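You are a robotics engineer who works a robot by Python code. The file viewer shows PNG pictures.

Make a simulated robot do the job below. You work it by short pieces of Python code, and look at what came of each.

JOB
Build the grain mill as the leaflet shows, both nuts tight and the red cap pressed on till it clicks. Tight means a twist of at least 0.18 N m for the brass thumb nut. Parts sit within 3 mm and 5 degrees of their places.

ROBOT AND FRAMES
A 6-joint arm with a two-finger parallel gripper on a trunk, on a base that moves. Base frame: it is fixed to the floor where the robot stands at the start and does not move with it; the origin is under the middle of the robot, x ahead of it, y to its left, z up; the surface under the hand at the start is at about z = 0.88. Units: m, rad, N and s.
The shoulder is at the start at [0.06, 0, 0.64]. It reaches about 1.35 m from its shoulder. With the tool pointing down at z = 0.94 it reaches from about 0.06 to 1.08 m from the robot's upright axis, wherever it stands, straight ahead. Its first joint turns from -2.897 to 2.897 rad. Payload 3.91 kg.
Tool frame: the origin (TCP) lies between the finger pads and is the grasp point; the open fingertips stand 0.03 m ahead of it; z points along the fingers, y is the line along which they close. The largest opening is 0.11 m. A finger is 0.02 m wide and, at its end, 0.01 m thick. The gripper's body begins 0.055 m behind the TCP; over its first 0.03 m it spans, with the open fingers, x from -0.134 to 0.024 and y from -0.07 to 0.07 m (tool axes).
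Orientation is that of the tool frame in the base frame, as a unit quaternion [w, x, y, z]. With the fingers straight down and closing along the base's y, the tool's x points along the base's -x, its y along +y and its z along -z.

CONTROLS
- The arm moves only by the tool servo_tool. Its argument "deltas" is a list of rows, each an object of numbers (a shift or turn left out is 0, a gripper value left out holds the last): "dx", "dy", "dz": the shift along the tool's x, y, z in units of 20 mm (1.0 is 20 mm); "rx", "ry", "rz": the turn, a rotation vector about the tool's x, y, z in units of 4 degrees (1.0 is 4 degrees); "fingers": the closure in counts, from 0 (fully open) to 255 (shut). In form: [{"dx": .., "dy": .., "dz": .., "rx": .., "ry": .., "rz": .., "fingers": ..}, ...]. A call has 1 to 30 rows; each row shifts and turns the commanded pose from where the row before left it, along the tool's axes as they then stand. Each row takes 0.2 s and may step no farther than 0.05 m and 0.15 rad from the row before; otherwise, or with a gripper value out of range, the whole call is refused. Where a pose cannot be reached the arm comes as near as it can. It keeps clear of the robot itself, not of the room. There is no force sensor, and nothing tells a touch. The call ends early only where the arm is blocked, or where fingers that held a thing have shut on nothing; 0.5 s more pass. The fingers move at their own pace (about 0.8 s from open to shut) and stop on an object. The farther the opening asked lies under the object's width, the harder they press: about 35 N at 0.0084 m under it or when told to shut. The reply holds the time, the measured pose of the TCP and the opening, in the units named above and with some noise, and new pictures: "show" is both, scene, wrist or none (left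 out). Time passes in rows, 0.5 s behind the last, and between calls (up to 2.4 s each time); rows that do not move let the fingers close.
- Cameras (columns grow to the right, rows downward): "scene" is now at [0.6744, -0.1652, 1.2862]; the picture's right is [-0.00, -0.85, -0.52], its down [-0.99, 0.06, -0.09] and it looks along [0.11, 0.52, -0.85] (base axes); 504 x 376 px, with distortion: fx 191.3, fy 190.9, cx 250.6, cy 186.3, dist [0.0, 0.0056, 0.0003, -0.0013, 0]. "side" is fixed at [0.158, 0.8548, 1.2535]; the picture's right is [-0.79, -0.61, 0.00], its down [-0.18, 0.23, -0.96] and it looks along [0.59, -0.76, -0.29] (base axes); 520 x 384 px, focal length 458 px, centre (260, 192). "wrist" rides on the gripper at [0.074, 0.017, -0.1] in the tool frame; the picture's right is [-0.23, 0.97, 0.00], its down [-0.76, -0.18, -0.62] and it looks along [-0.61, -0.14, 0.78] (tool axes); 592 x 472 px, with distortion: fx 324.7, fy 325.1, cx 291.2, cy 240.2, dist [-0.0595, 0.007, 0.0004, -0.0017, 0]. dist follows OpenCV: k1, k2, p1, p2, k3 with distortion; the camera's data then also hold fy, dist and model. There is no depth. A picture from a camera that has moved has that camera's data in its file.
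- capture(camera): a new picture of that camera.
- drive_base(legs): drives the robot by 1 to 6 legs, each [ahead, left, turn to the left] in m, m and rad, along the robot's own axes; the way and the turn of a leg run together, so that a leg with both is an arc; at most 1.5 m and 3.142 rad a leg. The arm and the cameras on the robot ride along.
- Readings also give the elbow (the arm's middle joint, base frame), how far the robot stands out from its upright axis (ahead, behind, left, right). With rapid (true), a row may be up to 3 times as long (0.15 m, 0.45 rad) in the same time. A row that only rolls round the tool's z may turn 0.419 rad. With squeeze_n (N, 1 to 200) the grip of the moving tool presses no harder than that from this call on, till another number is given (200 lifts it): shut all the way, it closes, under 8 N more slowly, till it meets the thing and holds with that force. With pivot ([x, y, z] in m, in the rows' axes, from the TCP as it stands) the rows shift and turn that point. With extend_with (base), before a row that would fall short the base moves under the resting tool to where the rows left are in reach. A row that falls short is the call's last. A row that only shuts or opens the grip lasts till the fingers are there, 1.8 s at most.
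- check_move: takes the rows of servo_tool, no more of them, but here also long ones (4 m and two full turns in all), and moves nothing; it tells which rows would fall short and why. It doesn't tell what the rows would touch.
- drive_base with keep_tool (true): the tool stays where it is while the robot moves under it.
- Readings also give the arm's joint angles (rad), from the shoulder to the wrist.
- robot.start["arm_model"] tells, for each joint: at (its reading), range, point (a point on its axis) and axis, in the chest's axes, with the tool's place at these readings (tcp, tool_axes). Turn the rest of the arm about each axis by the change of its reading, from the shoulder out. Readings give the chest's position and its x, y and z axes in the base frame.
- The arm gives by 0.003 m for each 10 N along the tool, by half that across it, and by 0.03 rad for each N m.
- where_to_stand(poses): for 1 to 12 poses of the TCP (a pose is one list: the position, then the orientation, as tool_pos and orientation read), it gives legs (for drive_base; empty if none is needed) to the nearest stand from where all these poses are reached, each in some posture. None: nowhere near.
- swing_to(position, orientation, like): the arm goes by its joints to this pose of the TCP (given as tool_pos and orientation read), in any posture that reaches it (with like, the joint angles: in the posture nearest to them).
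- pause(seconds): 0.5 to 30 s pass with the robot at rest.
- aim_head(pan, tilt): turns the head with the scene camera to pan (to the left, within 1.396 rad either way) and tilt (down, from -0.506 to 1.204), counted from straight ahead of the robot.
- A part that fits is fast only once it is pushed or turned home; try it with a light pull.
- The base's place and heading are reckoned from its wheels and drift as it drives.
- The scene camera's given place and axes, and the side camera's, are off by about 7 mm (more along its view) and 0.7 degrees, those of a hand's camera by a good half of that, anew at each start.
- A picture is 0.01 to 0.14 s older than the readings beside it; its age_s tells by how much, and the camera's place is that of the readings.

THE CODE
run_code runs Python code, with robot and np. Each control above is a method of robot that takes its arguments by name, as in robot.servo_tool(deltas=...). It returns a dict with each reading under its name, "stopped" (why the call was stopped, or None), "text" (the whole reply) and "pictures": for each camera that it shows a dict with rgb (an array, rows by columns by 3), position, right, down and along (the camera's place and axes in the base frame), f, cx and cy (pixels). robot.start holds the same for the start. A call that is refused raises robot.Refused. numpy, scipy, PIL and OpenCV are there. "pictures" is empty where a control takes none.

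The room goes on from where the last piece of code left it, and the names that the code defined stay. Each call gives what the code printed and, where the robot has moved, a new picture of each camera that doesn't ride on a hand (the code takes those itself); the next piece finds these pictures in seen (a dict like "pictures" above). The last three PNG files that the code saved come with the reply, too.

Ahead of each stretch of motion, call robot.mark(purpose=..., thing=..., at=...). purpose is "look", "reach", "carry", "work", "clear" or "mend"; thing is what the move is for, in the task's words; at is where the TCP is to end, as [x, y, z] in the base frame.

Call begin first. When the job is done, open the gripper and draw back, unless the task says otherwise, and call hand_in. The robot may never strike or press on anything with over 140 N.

Request:
begin()

```text
The code runs in /workdir/runs/start0.
clock: 0.0
tool_pos: [0.5544, -0.2142, 1.236]
orientation: [0.001, 0.0, 1.0, 0.001]
opening: 0.1103
joint angles: [0.412, -0.033, 0.0, 1.295, 0.002, 1.876, -0.41]
elbow: [0.0859, -0.0108, 1.2328]
robot x, y, heading: [0.0002, -0.0009, 0.001]
stands out: [0.69, 0.305, 0.305, 0.305]
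chest position: [0.061, -0.0001, 0.6391]
chest axes: [[1.0, 0.0, -0.0026], [0.0, 1.0, 0.0007], [0.0026, -0.0007, 1.0]]
head pan, tilt: [0.55, -0.108]
at 0 s; pictures: scene, side
```

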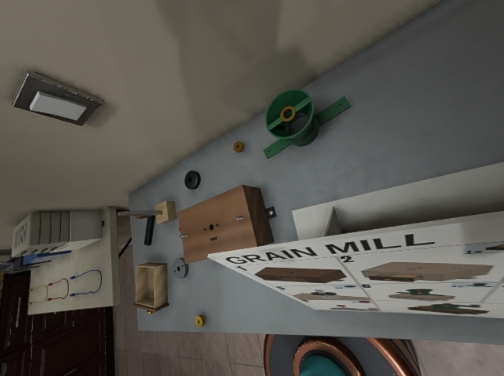

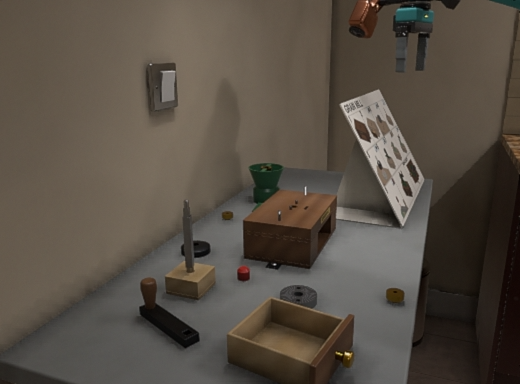

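```python
import numpy as np, cv2, json
from PIL import Image
s=robot.start
print(s.keys())
print(s['text'])
print(s['arm_model'])
for c in ['scene','side','wrist']:
    r=robot.capture(camera=c)
    p=r['pictures'][c]
    print(c,{k:v for k,v in p.items() if k!='rgb'})
    im=Image.fromarray(p['rgb']); im=im.resize((im.width*3,im.height*3),Image.LANCZOS); im.save(c+'0.png')
```

```text
dict_keys(['stopped', 'text', 'clock', 'tool_pos', 'orientation', 'opening', 'joint angles', 'elbow', 'robot x, y, heading', 'stands out', 'chest position', 'chest axes', 'head pan, tilt', 'pictures', 'arm_model'])
clock: 0.0
tool_pos: [0.5544, -0.2142, 1.236]
orientation: [0.001, 0.0, 1.0, 0.001]
opening: 0.1103
joint angles: [0.412, -0.033, 0.0, 1.295, 0.002, 1.876, -0.41]
elbow: [0.0859, -0.0108, 1.2328]
robot x, y, heading: [0.0002, -0.0009, 0.001]
stands out: [0.69, 0.305, 0.305, 0.305]
chest position: [0.061, -0.0001, 0.6391]
chest axes: [[1.0, 0.0, -0.0026], [0.0, 1.0, 0.0007], [0.0026, -0.0007, 1.0]]
head pan, tilt: [0.55, -0.108]
{'at': [0.41137, -0.03229, 0.0, 1.29503, 0.00209, 1.87571, -0.4098], 'range': [[-2.86234, 2.86234], [-1.46608, 2.05949], [0.0, 0.0], [0.03491, 2.56563], [-2.86234, 2.86234], [-2.00713, 2.00713], [-3.00197, 3.00197]], 'point': [[-0.0013, 0.0003, -0.1493], [-0.0017, 0.0005, 0.0007], [-0.0074, 0.0029, 0.1784], [0.0216, -0.0099, 0.5947], [0.1614, -0.071, 0.6923], [0.4861, -0.2127, 0.8061], [0.4866, -0.2127, 0.7361]], 'axis': [[0.0026, -0.0007, -1.0], [0.3999, 0.9166, 0.0004], [0.0, 0.0, 0.0], [0.3999, 0.9166, 0.0004], [0.8726, -0.3808, 0.3058], [0.3993, 0.9168, 0.0023], [0.0063, -0.0002, -1.0]], 'slides': [False, False, False, False, False, False, False], 'tcp': [0.4874, -0.2127, 0.6011], 'tool_axes': [[-1.0, 0.001, -0.0063], [0.001, 1.0, -0.0002], [0.0063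, -0.0002, -1.0]]}
scene {'position': array([ 0.6744, -0.1652,  1.2862]), 'right': array([-3.000e-04, -8.523e-01, -5.230e-01]), 'down': array([-0.9939,  0.0579, -0.0938]), 'along': array([ 0.1102,  0.5198, -0.8471]), 'f': 191.3, 'cx': 250.6, 'cy': 186.3, 'fy': 190.9, 'dist': array([ 0.    ,  0.0056,  0.0003, -0.0013,  0.    ]), 'model': 'radial', 'age_s': 0.035}
side {'position': array([0.158 , 0.8548, 1.2535]), 'right': array([-0.7901, -0.613 ,  0.    ]), 'down': array([-0.1795,  0.2314, -0.9562]), 'along': array([ 0.5861, -0.7555, -0.2929]), 'f': 457.5, 'cx': 260.0, 'cy': 192.0, 'age_s': 0.02}
wrist {'position': array([ 0.4793, -0.198 ,  1.3351]), 'right': array([0.2291, 0.9734, 0.0017]), 'down': array([ 0.7609, -0.1802,  0.6233]), 'along': array([ 0.6071, -0.1415, -0.782 ]), 'f': 324.7, 'cx': 291.2, 'cy': 240.2, 'fy': 325.1, 'dist': array([-0.0595,  0.007 ,  0.0004, -0.0017,  0.    ]), 'model': 'radial', 'age_s': 0.014}
at 0 s; pictures: scene0.png, side0.png, wrist0.png
```

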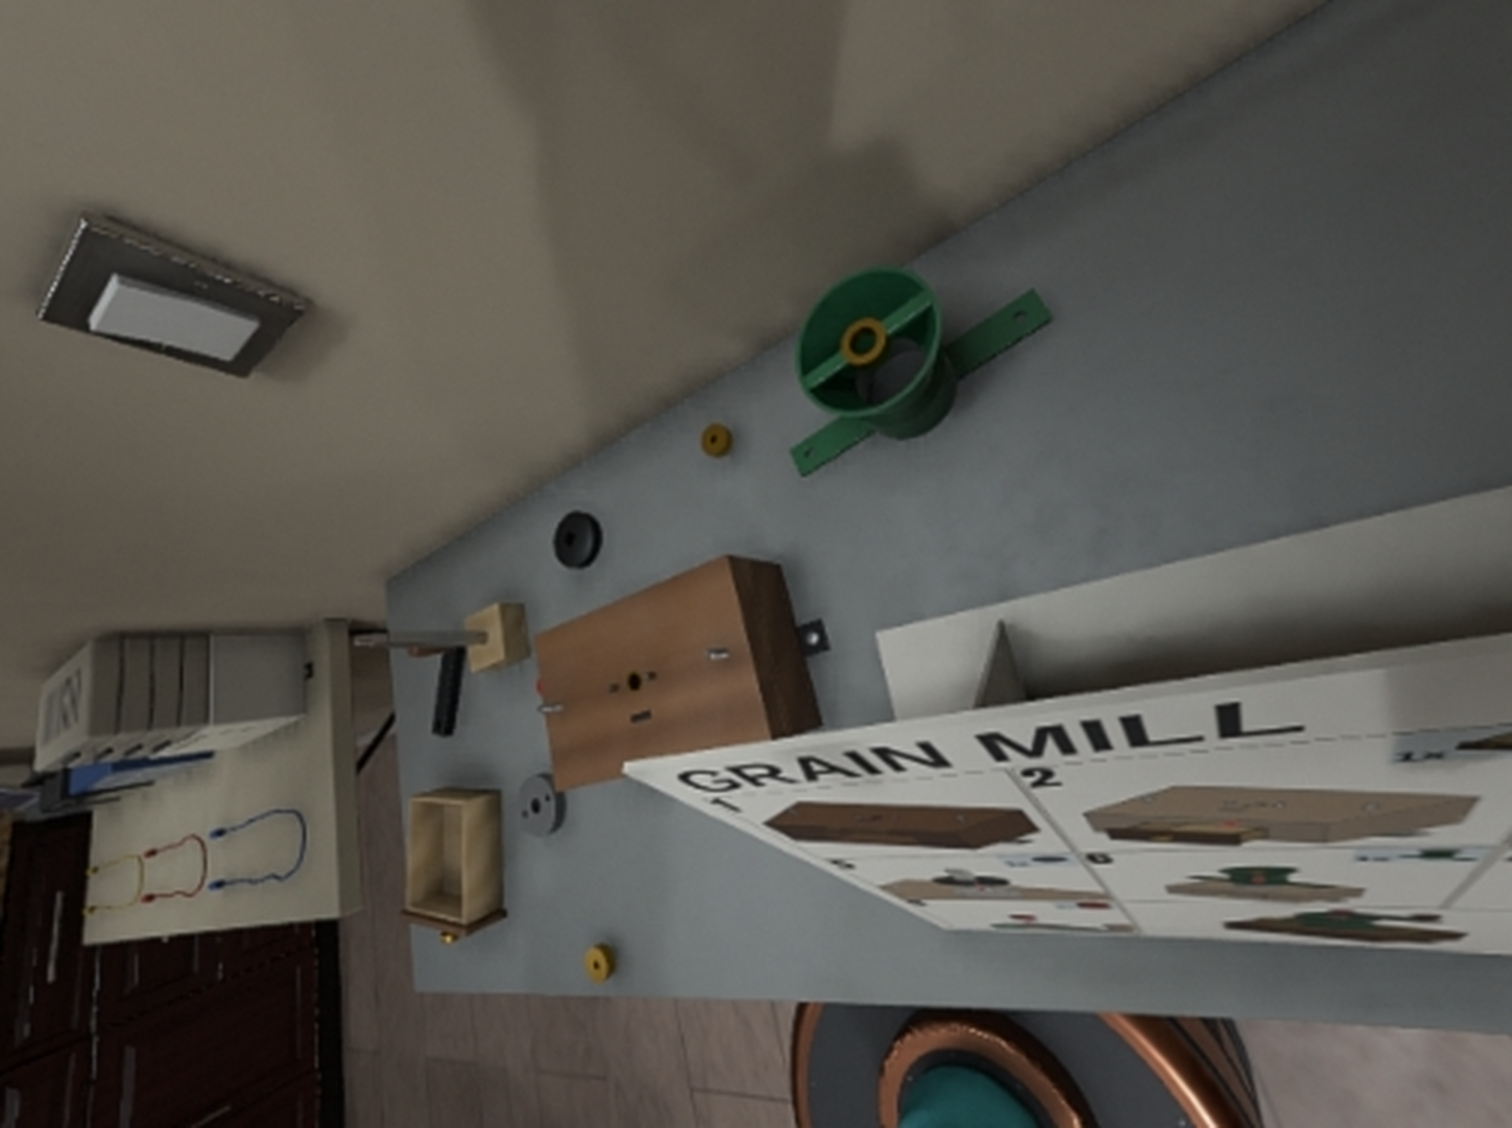

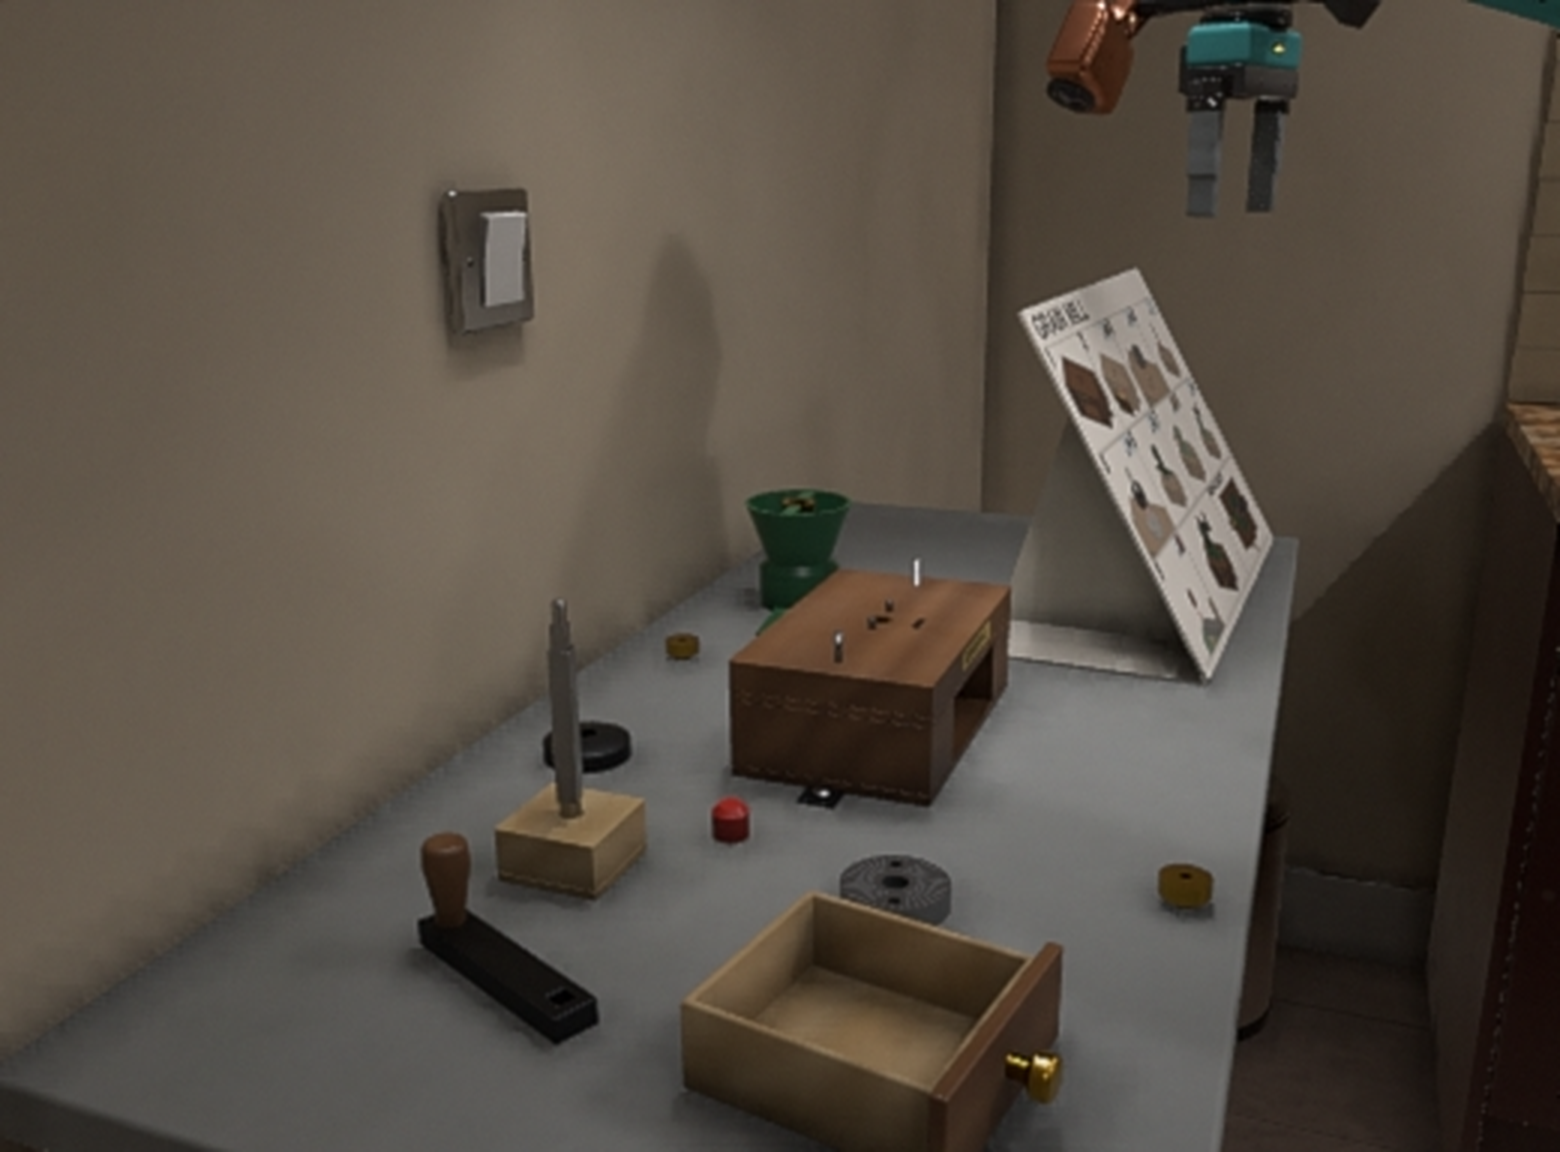

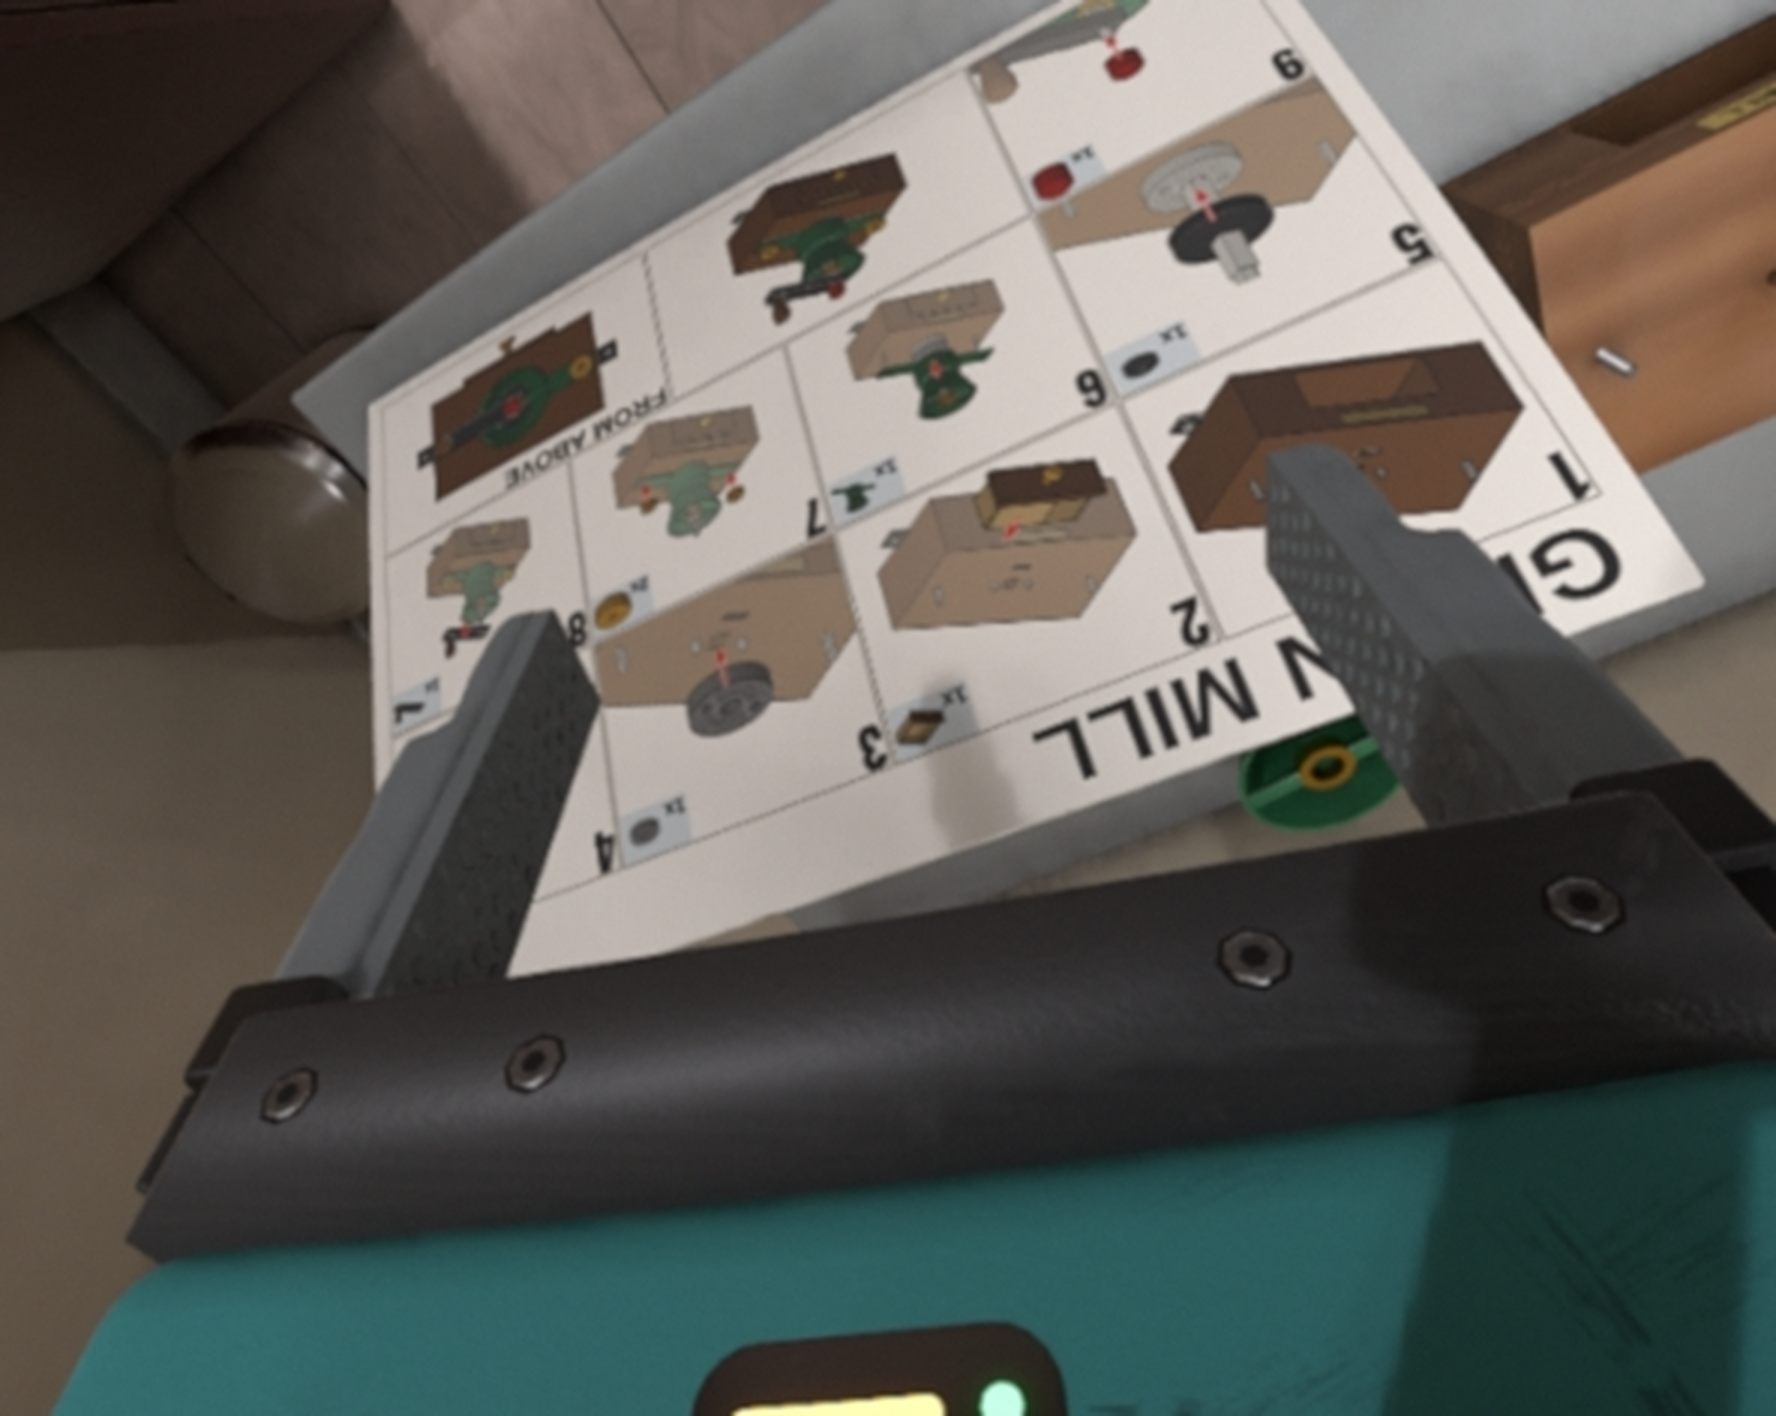

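```python
from scipy.spatial.transform import Rotation as Rot
def cap(c,n=4):
    ps=[robot.capture(camera=c) for i in range(n)]
    p=dict(ps[-1]['pictures'][c]); 
    p['rgb']=np.mean([q['pictures'][c]['rgb'].astype(float) for q in ps],0).round().astype(np.uint8)
    for k in ['position','right','down','along']:
        p[k]=np.mean([q['pictures'][c][k] for q in ps],0)
    if 'tool_pos' in ps[-1]:
        p['tool_pos']=np.mean([q['tool_pos'] for q in ps],0); p['orientation']=np.mean([q['orientation'] for q in ps],0)
    return p
def crop(p,box,s=6,fn='c.png',grid=True,gamma=1.0):
    x0,y0,x1,y1=[int(v) for v in box]
    rgb=p['rgb'] if isinstance(p,dict) else p
    M=np.array([[s,0,-(x0-0.5)*s-0.5],[0,s,-(y0-0.5)*s-0.5]],float)
    im=cv2.warpAffine(rgb,M,((x1-x0)*s,(y1-y0)*s),flags=cv2.INTER_CUBIC)
    if gamma!=1: im=(255*(im/255.)**gamma).astype(np.uint8)
    im=np.ascontiguousarray(im)
    if grid:
        st=10 if s>=5 else 20 if s>=3 else 50
        for x in range((x0//st+1)*st,x1,st):
            X=int((x-x0+0.5)*s); cv2.line(im,(X,0),(X,8),(255,255,0),1); cv2.putText(im,str(x),(X-12,20),0,0.38,(255,255,0),1)
        for y in range((y0//st+1)*st,y1,st):
            Y=int((y-y0+0.5)*s); cv2.line(im,(0,Y),(8,Y),(255,255,0),1); cv2.putText(im,str(y),(10,Y+4),0,0.38,(255,255,0),1)
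    if fn: Image.fromarray(im).save(fn)
    return im
r=robot.capture(camera='wrist'); print(r['text'])
W0=cap('wrist',6); S0=cap('scene',6); D0=cap('side',6)
def K(p): return np.array([[p['f'],0,p['cx']],[0,p.get('fy',p['f']),p['cy']],[0,0,1]])
und=cv2.undistort(W0['rgb'],K(W0),W0['dist'])
src=np.array([[1703,582],[1225,637],[620,866],[370,408],[968,68]],float)/3
srcu=cv2.undistortPoints(src.reshape(-1,1,2),K(W0),W0['dist'],P=K(W0)).reshape(-1,2)
# grid: top of cell 2's left, top of cell 4's left, bottom right, bottom of cell 9's right
dst=np.array([[480,200],[1380,200],[1850,1400],[480,1380]],np.float32)
H=cv2.getPerspectiveTransform(srcu[1:].astype(np.float32),dst)
Image.fromarray(cv2.warpPerspective(und,H,(1900,1450),flags=cv2.INTER_CUBIC)).save('leaf.png')
```

```text
taken
at 0 s; pictures: leaf.png
```

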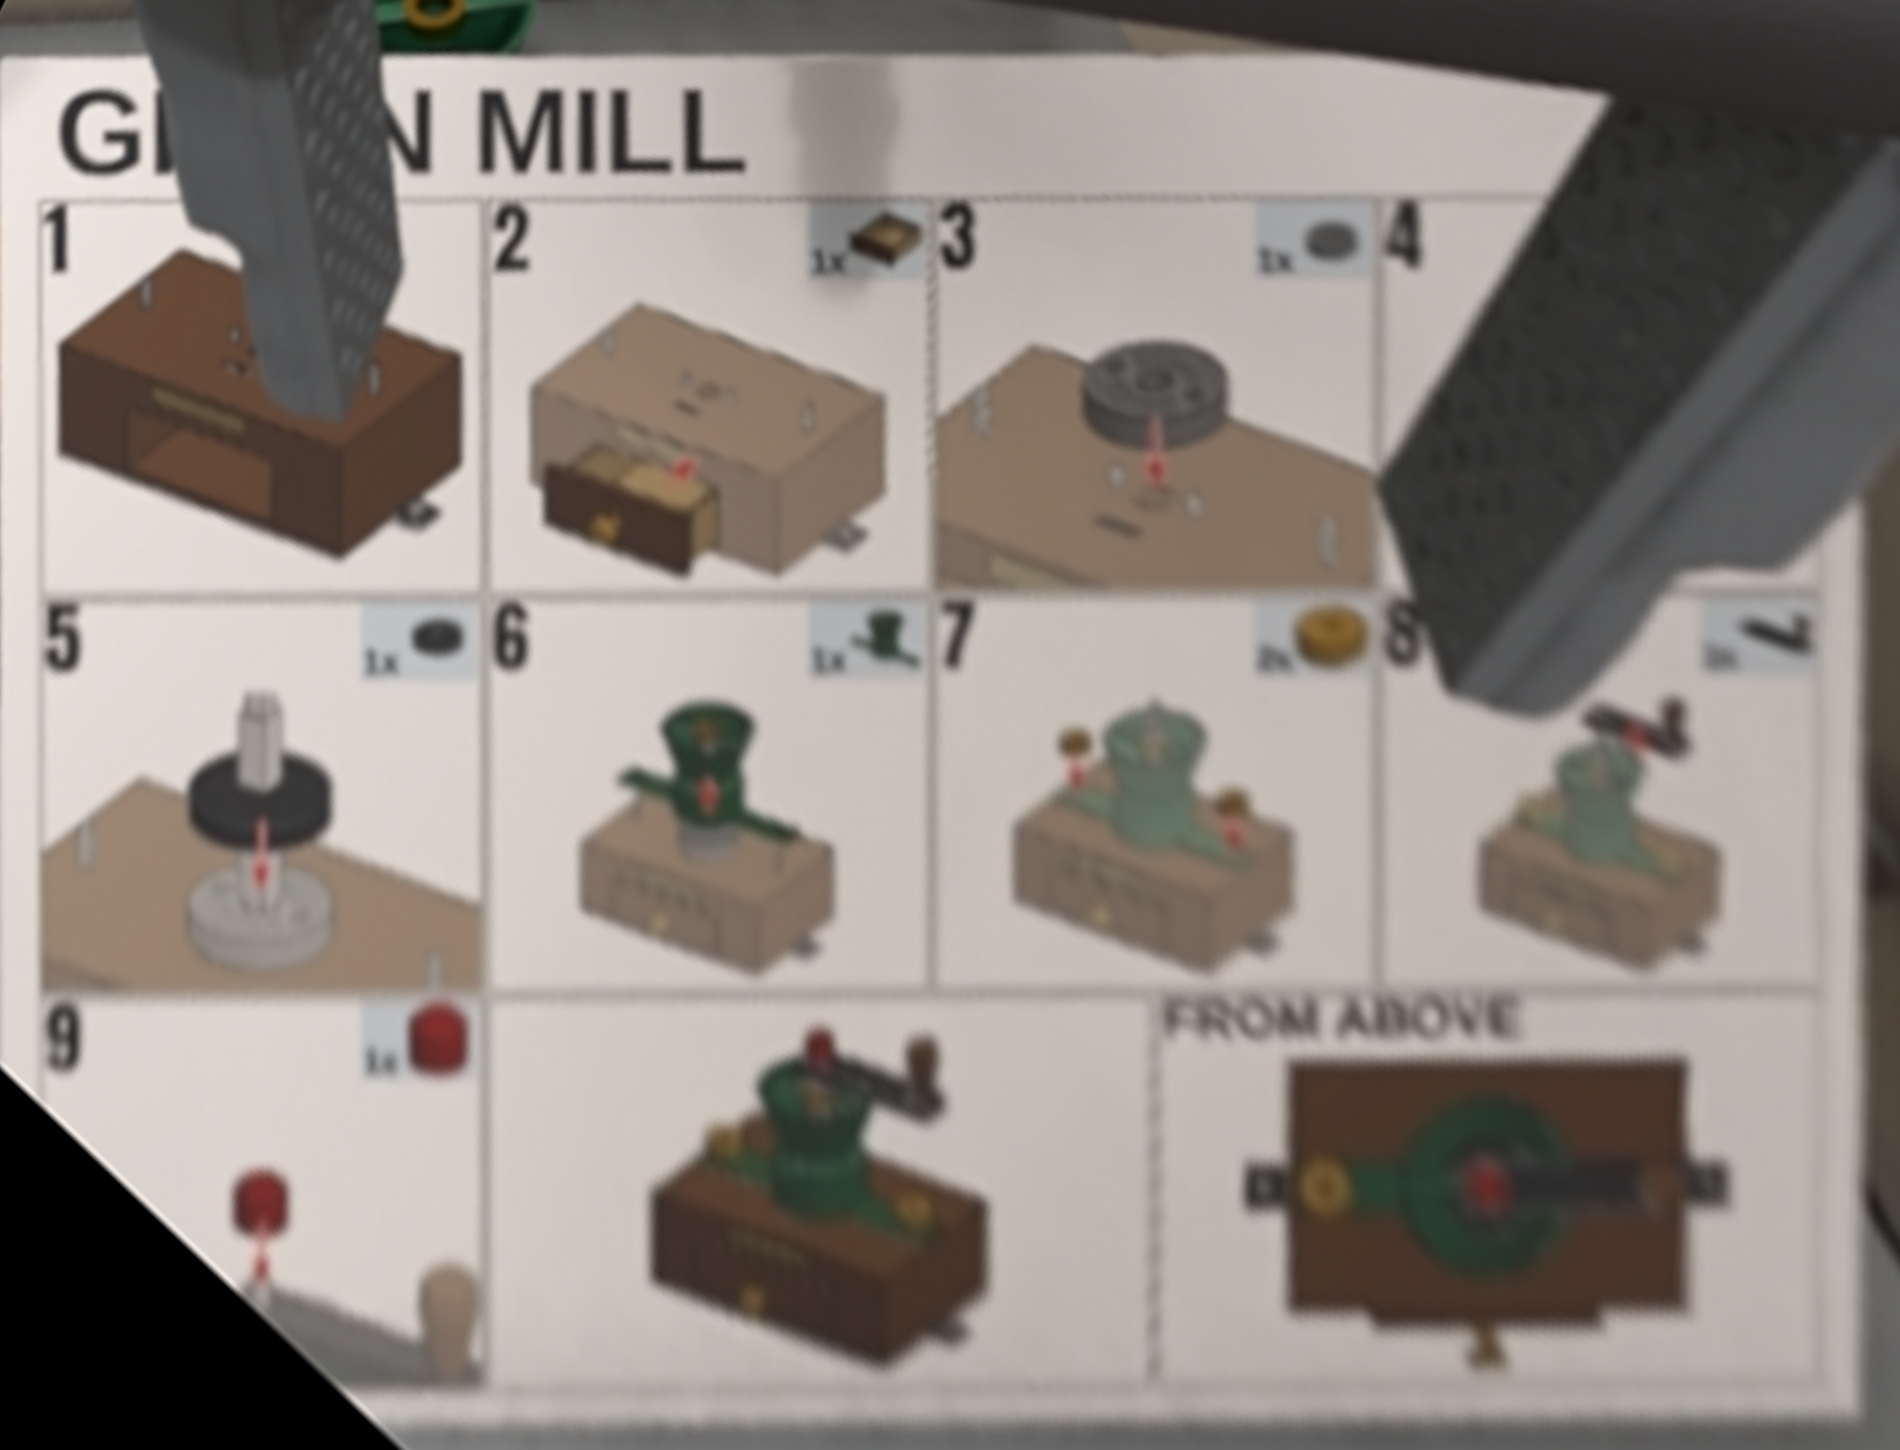

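```python
crop(D0,(125,150,425,384),6,'a.png',gamma=0.7)
crop(S0,(110,160,290,340),9,'b.png',gamma=0.7)
crop(D0,(330,0,470,230),7,'c.png',gamma=0.7)
```

```text
at 0 s; pictures: a.png, b.png, c.png
```

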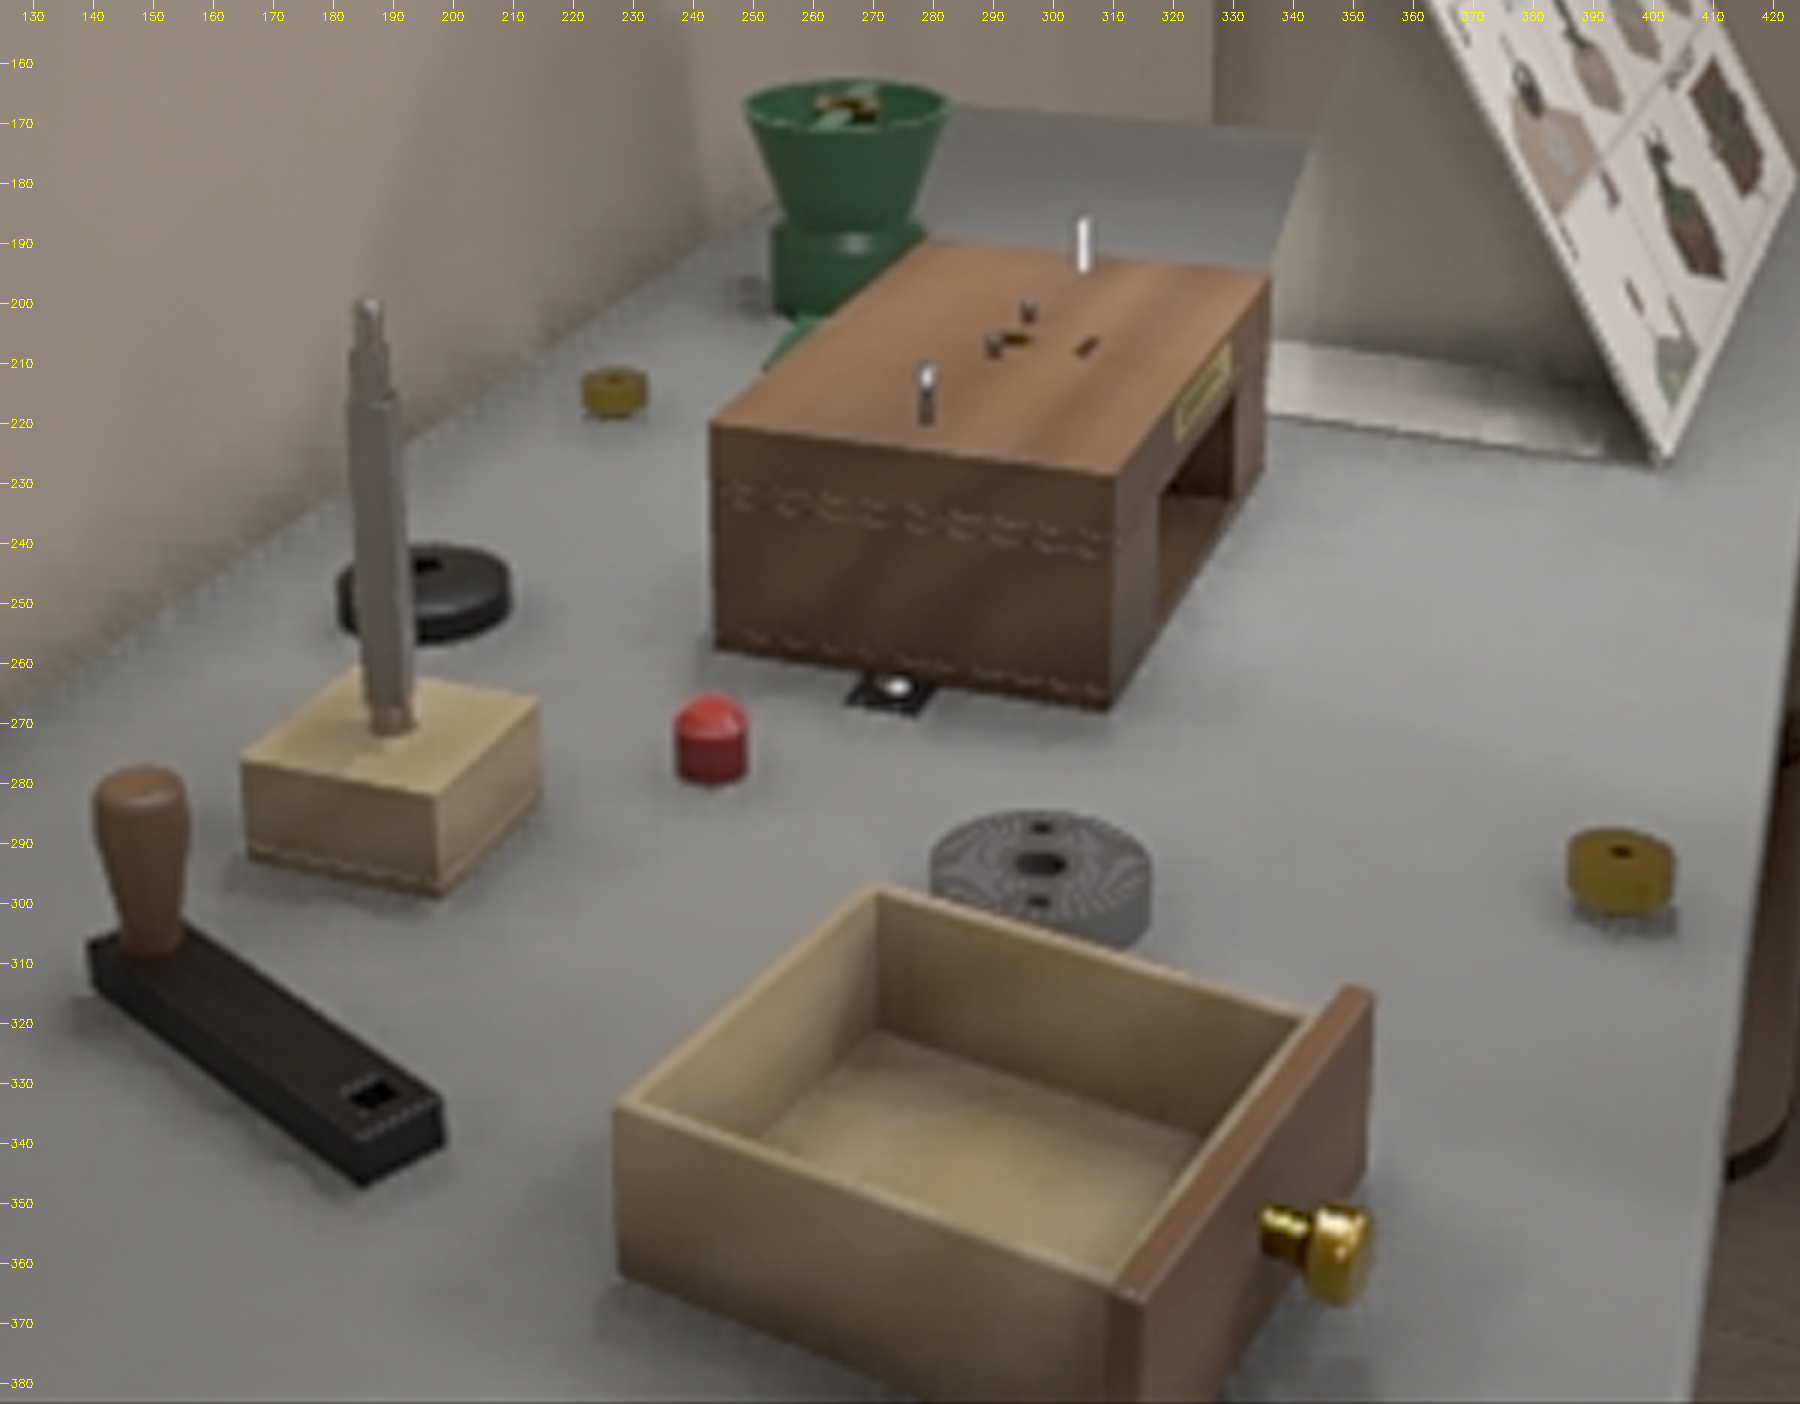

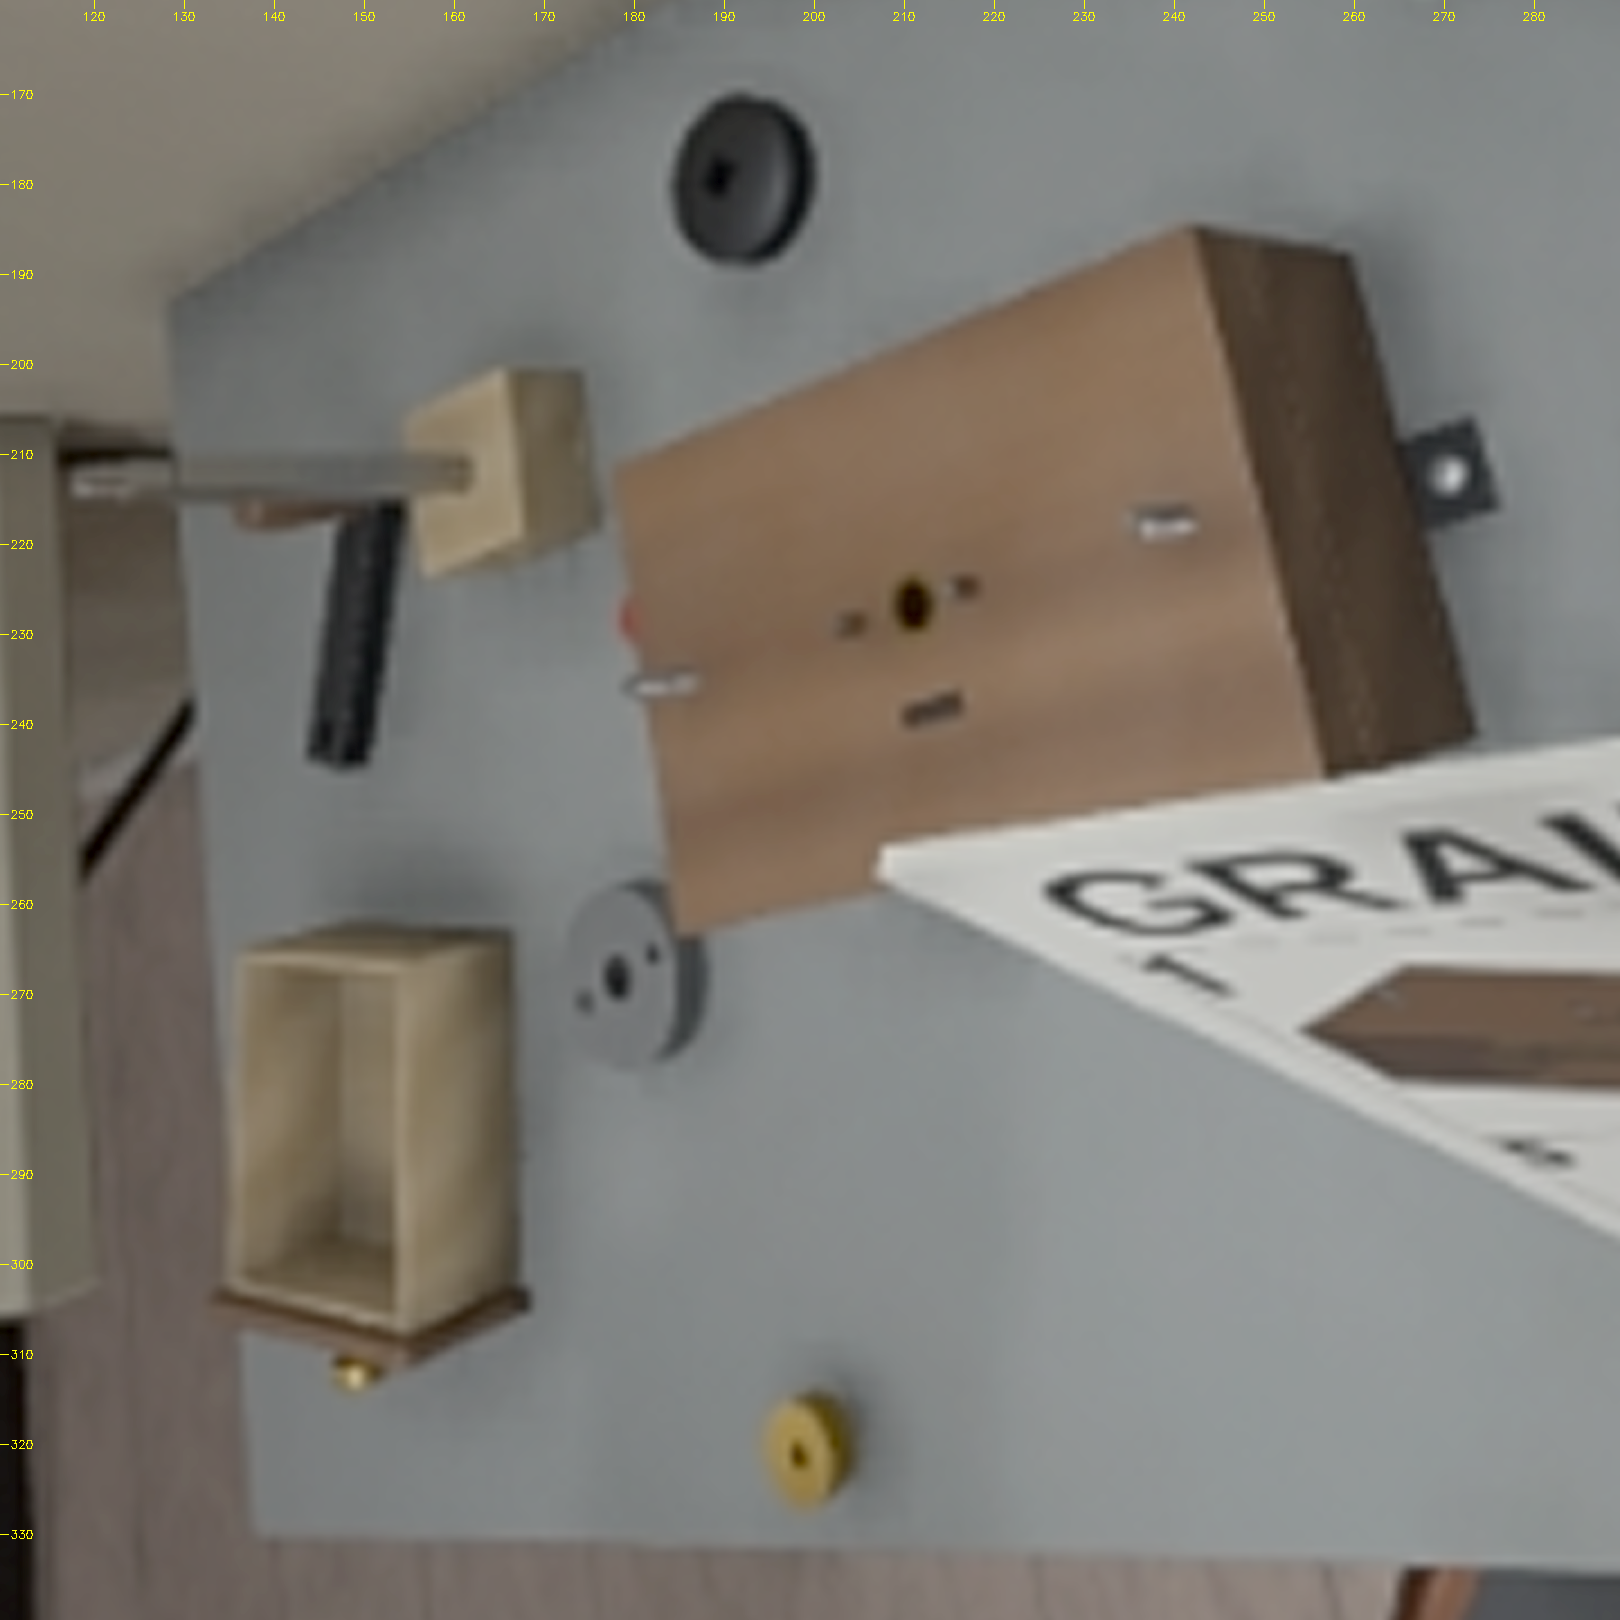

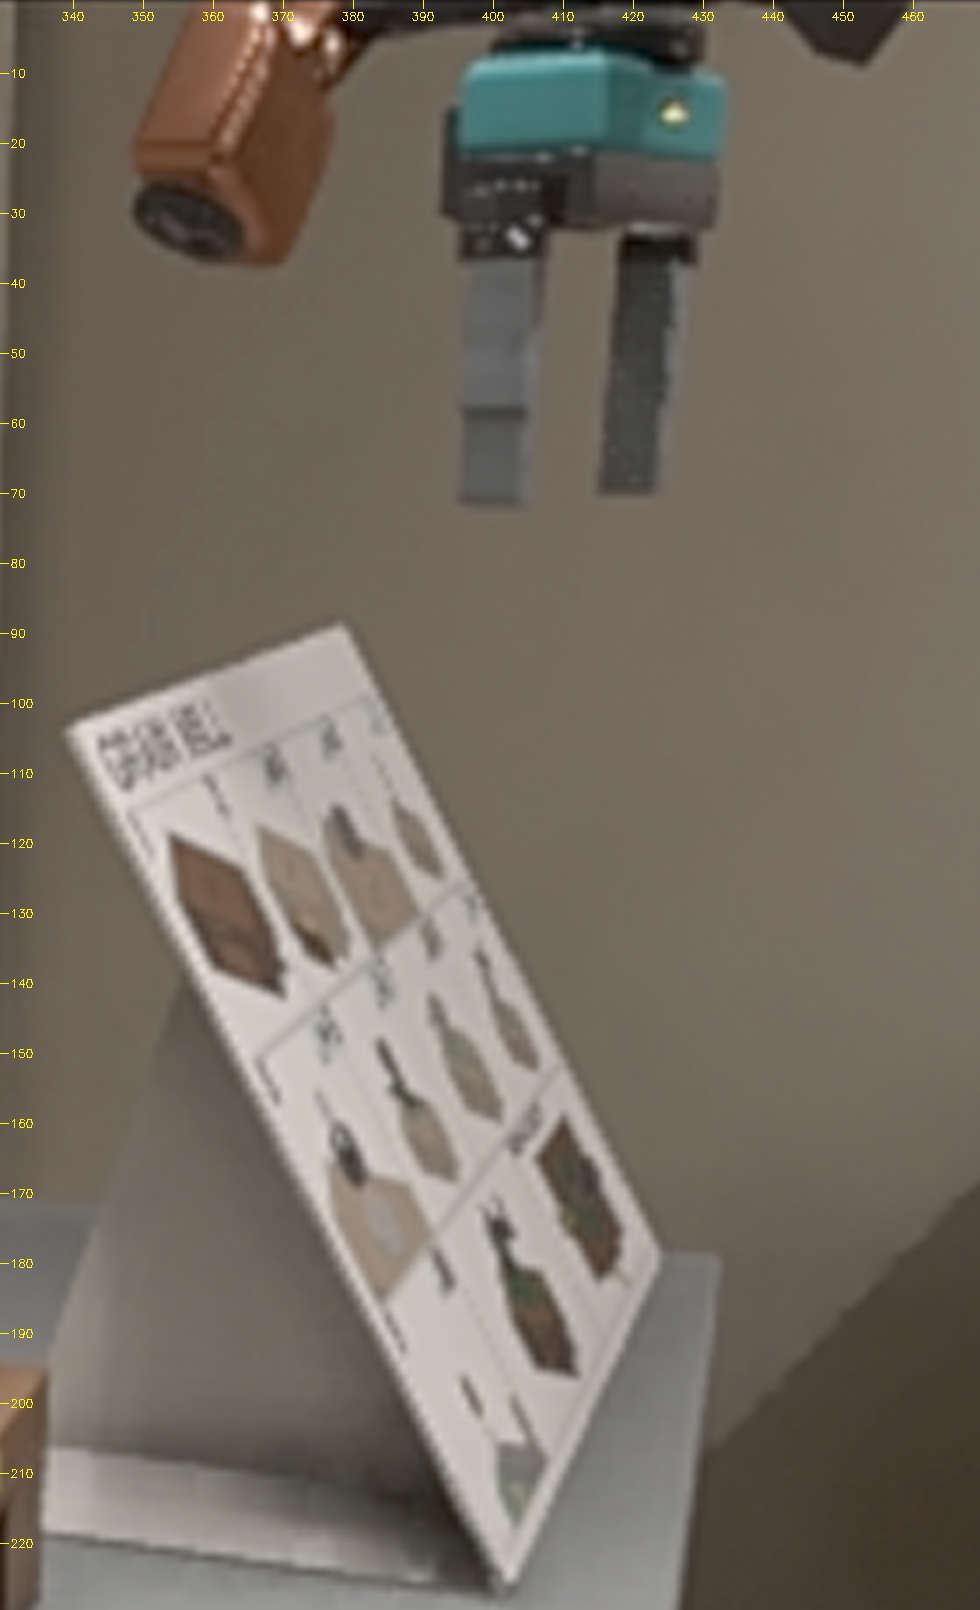

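```python
np.set_printoptions(precision=4,suppress=True,linewidth=150)
def Rc(p):
    M=np.c_[p['right'],p['down'],p['along']]; u,_,vt=np.linalg.svd(M); return u@vt
def dist(p): return np.array(p.get('dist',np.zeros(5)),float)
def ray(p,uv):
    x=cv2.undistortPoints(np.array(uv,float).reshape(1,1,2),K(p),dist(p)).ravel()
    d=Rc(p)@np.r_[x,1]; return np.array(p['position']),d/np.linalg.norm(d)
def proj(p,P):
    P=np.atleast_2d(np.array(P,float)); X=(P-p['position'])@Rc(p)
    x=X[:,0]/X[:,2]; y=X[:,1]/X[:,2]; k1,k2,p1,p2,k3=dist(p); r2=x*x+y*y
    f=1+k1*r2+k2*r2**2+k3*r2**3
    xd=x*f+2*p1*x*y+p2*(r2+2*x*x); yd=y*f+p1*(r2+2*y*y)+2*p2*x*y
    return np.c_[p['f']*xd+p['cx'],p.get('fy',p['f'])*yd+p['cy']]
def hit(p,uv,z):
    o,d=ray(p,uv); return o+d*(z-o[2])/d[2]
def tri(obs):
    A=np.zeros((3,3)); b=np.zeros(3); rs=[ray(p,uv) for p,uv in obs]
    for o,d in rs:
        M=np.eye(3)-np.outer(d,d); A+=M; b+=M@o
    X=np.linalg.solve(A,b)
    return X,np.array([np.linalg.norm(np.cross(X-o,d)) for o,d in rs])
def cp(box,s): return lambda X,Y:(( X+0.5)/s+box[0]-0.5,(Y+0.5)/s+box[1]-0.5)
a=cp((125,150),6); b=cp((110,160),9)
pts0={'box_far_left':(a(710,423),b(612,466)),'box_near_left':(a(1115,476),b(680,937)),'box_far_right':(a(927,238),b(1193,226)),
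'hole':(a(1013,340),b(913,604)),'studL_base':(a(927,421),b(695,683)),'studL_top':(a(927,366),b(633,687)),'studR_base':(a(1084,271),b(1190,521)),'studR_top':(a(1084,218),b(1140,522)),
'slot':(a(1087,347),b(933,710)),'grey_c':(a(1040,863),b(617,978)),'grey_h1':(a(1042,828),b(653,954)),'grey_h2':(a(1039,901),b(585,1001)),
'nut1':(a(1621,851),b(798,1455)),'black':(a(425,565),b(720,176)),'shaft_top':(a(369,300),b(76,486)),'shaft_base':(a(393,727),b(460,473)),
'crank_hole':(a(373,1094),b(326,728)),'dr_backR':(a(876,882),b(402,962)),'dr_backL':(a(613,1108),b(240,953)),'screwR':None,'blk_top_nr':(a(541,699),b(524,540)),'blk_top_nl':(a(436,796),b(426,577)),
'leaf_tl':((339.3,103.8),b(880,860))}
for k,v in pts0.items():
    if v: print(k,*tri([(D0,v[0]),(S0,v[1])]))
print('nut2',*tri([(D0,a(615,379)),(S0,(713/3-.33,439/3-.33))]))
print('hopper',*tri([(D0,a(846,103)),(S0,(863/3-.33,341/3-.33))]))
for uv in [(388,580),(415,990),(1335,0),(1500,1028),(808,453),(1020,316)]: print(uv,hit(S0,np.array(uv)/3,0.88))
print(hit(D0,a(711,770),0.88),'cap')
print(proj(D0,[[0.5544,-0.2142+0.06,1.206],[0.5544,-0.2142-0.06,1.206]]))
```

```text
box_far_left [0.6639 0.2548 0.9602] [0.0009 0.0009]
box_near_left [0.5405 0.219  0.961 ] [0.0004 0.0004]
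box_far_right [0.7224 0.0562 0.9602] [0.0011 0.0011]
hole [0.6314 0.1374 0.9617] [0.0004 0.0004]
studL_base [0.6077 0.2169 0.9616] [0.0011 0.0011]
studL_top [0.608  0.2184 0.9799] [0.0002 0.0002]
studR_base [0.6546 0.0558 0.9606] [0.0004 0.0004]
studR_top [0.6553 0.0557 0.9801] [0.0005 0.0005]
slot [0.6068 0.1299 0.9622] [0.0001 0.0001]
grey_c [0.4968 0.3228 0.8978] [0. 0.]
grey_h1 [0.5068 0.3065 0.8973] [0.0001 0.0001]
grey_h2 [0.4869 0.3385 0.8976] [0.0001 0.0001]
nut1 [0.3795 0.231  0.9009] [0.0001 0.0001]
black [0.7584 0.2858 0.8987] [0.0007 0.0007]
shaft_top [0.659  0.3947 1.0358] [0.0001 0.0001]
shaft_base [0.6595 0.3942 0.9149] [0.0008 0.0008]
crank_hole [0.5605 0.4971 0.8966] [0.0011 0.0011]
dr_backR [0.4969 0.3955 0.9257] [0.0011 0.0011]
dr_backL [0.4855 0.498  0.924 ] [0.0005 0.0005]
blk_top_nr [0.6381 0.3578 0.915 ] [0.0001 0.0001]
blk_top_nl [0.6232 0.4133 0.9138] [0.0001 0.0001]
leaf_tl [ 0.63   -0.0313  1.1473] [0.0008 0.0008]
nut2 [0.831  0.1126 0.8977] [0.0006 0.0006]
hopper [ 0.8426 -0.0507  0.9733] [0.0001 0.0001]
(388, 580) [0.7322 0.6629 0.88  ]
(415, 990) [0.2551 0.5367 0.88  ]
(1335, 0) [ 1.0118 -0.2886  0.88  ]
(1500, 1028) [ 0.4997 -0.2981  0.88  ]
(808, 453) [0.81  0.031 0.88 ]
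(1020, 316) [ 0.8798 -0.128   0.88  ]
[0.6178 0.3098 0.88  ] cap
[[398.494   74.4045]
 [417.6878  72.5456]]
at 0 s; pictures: none, as the robot has not moved
```

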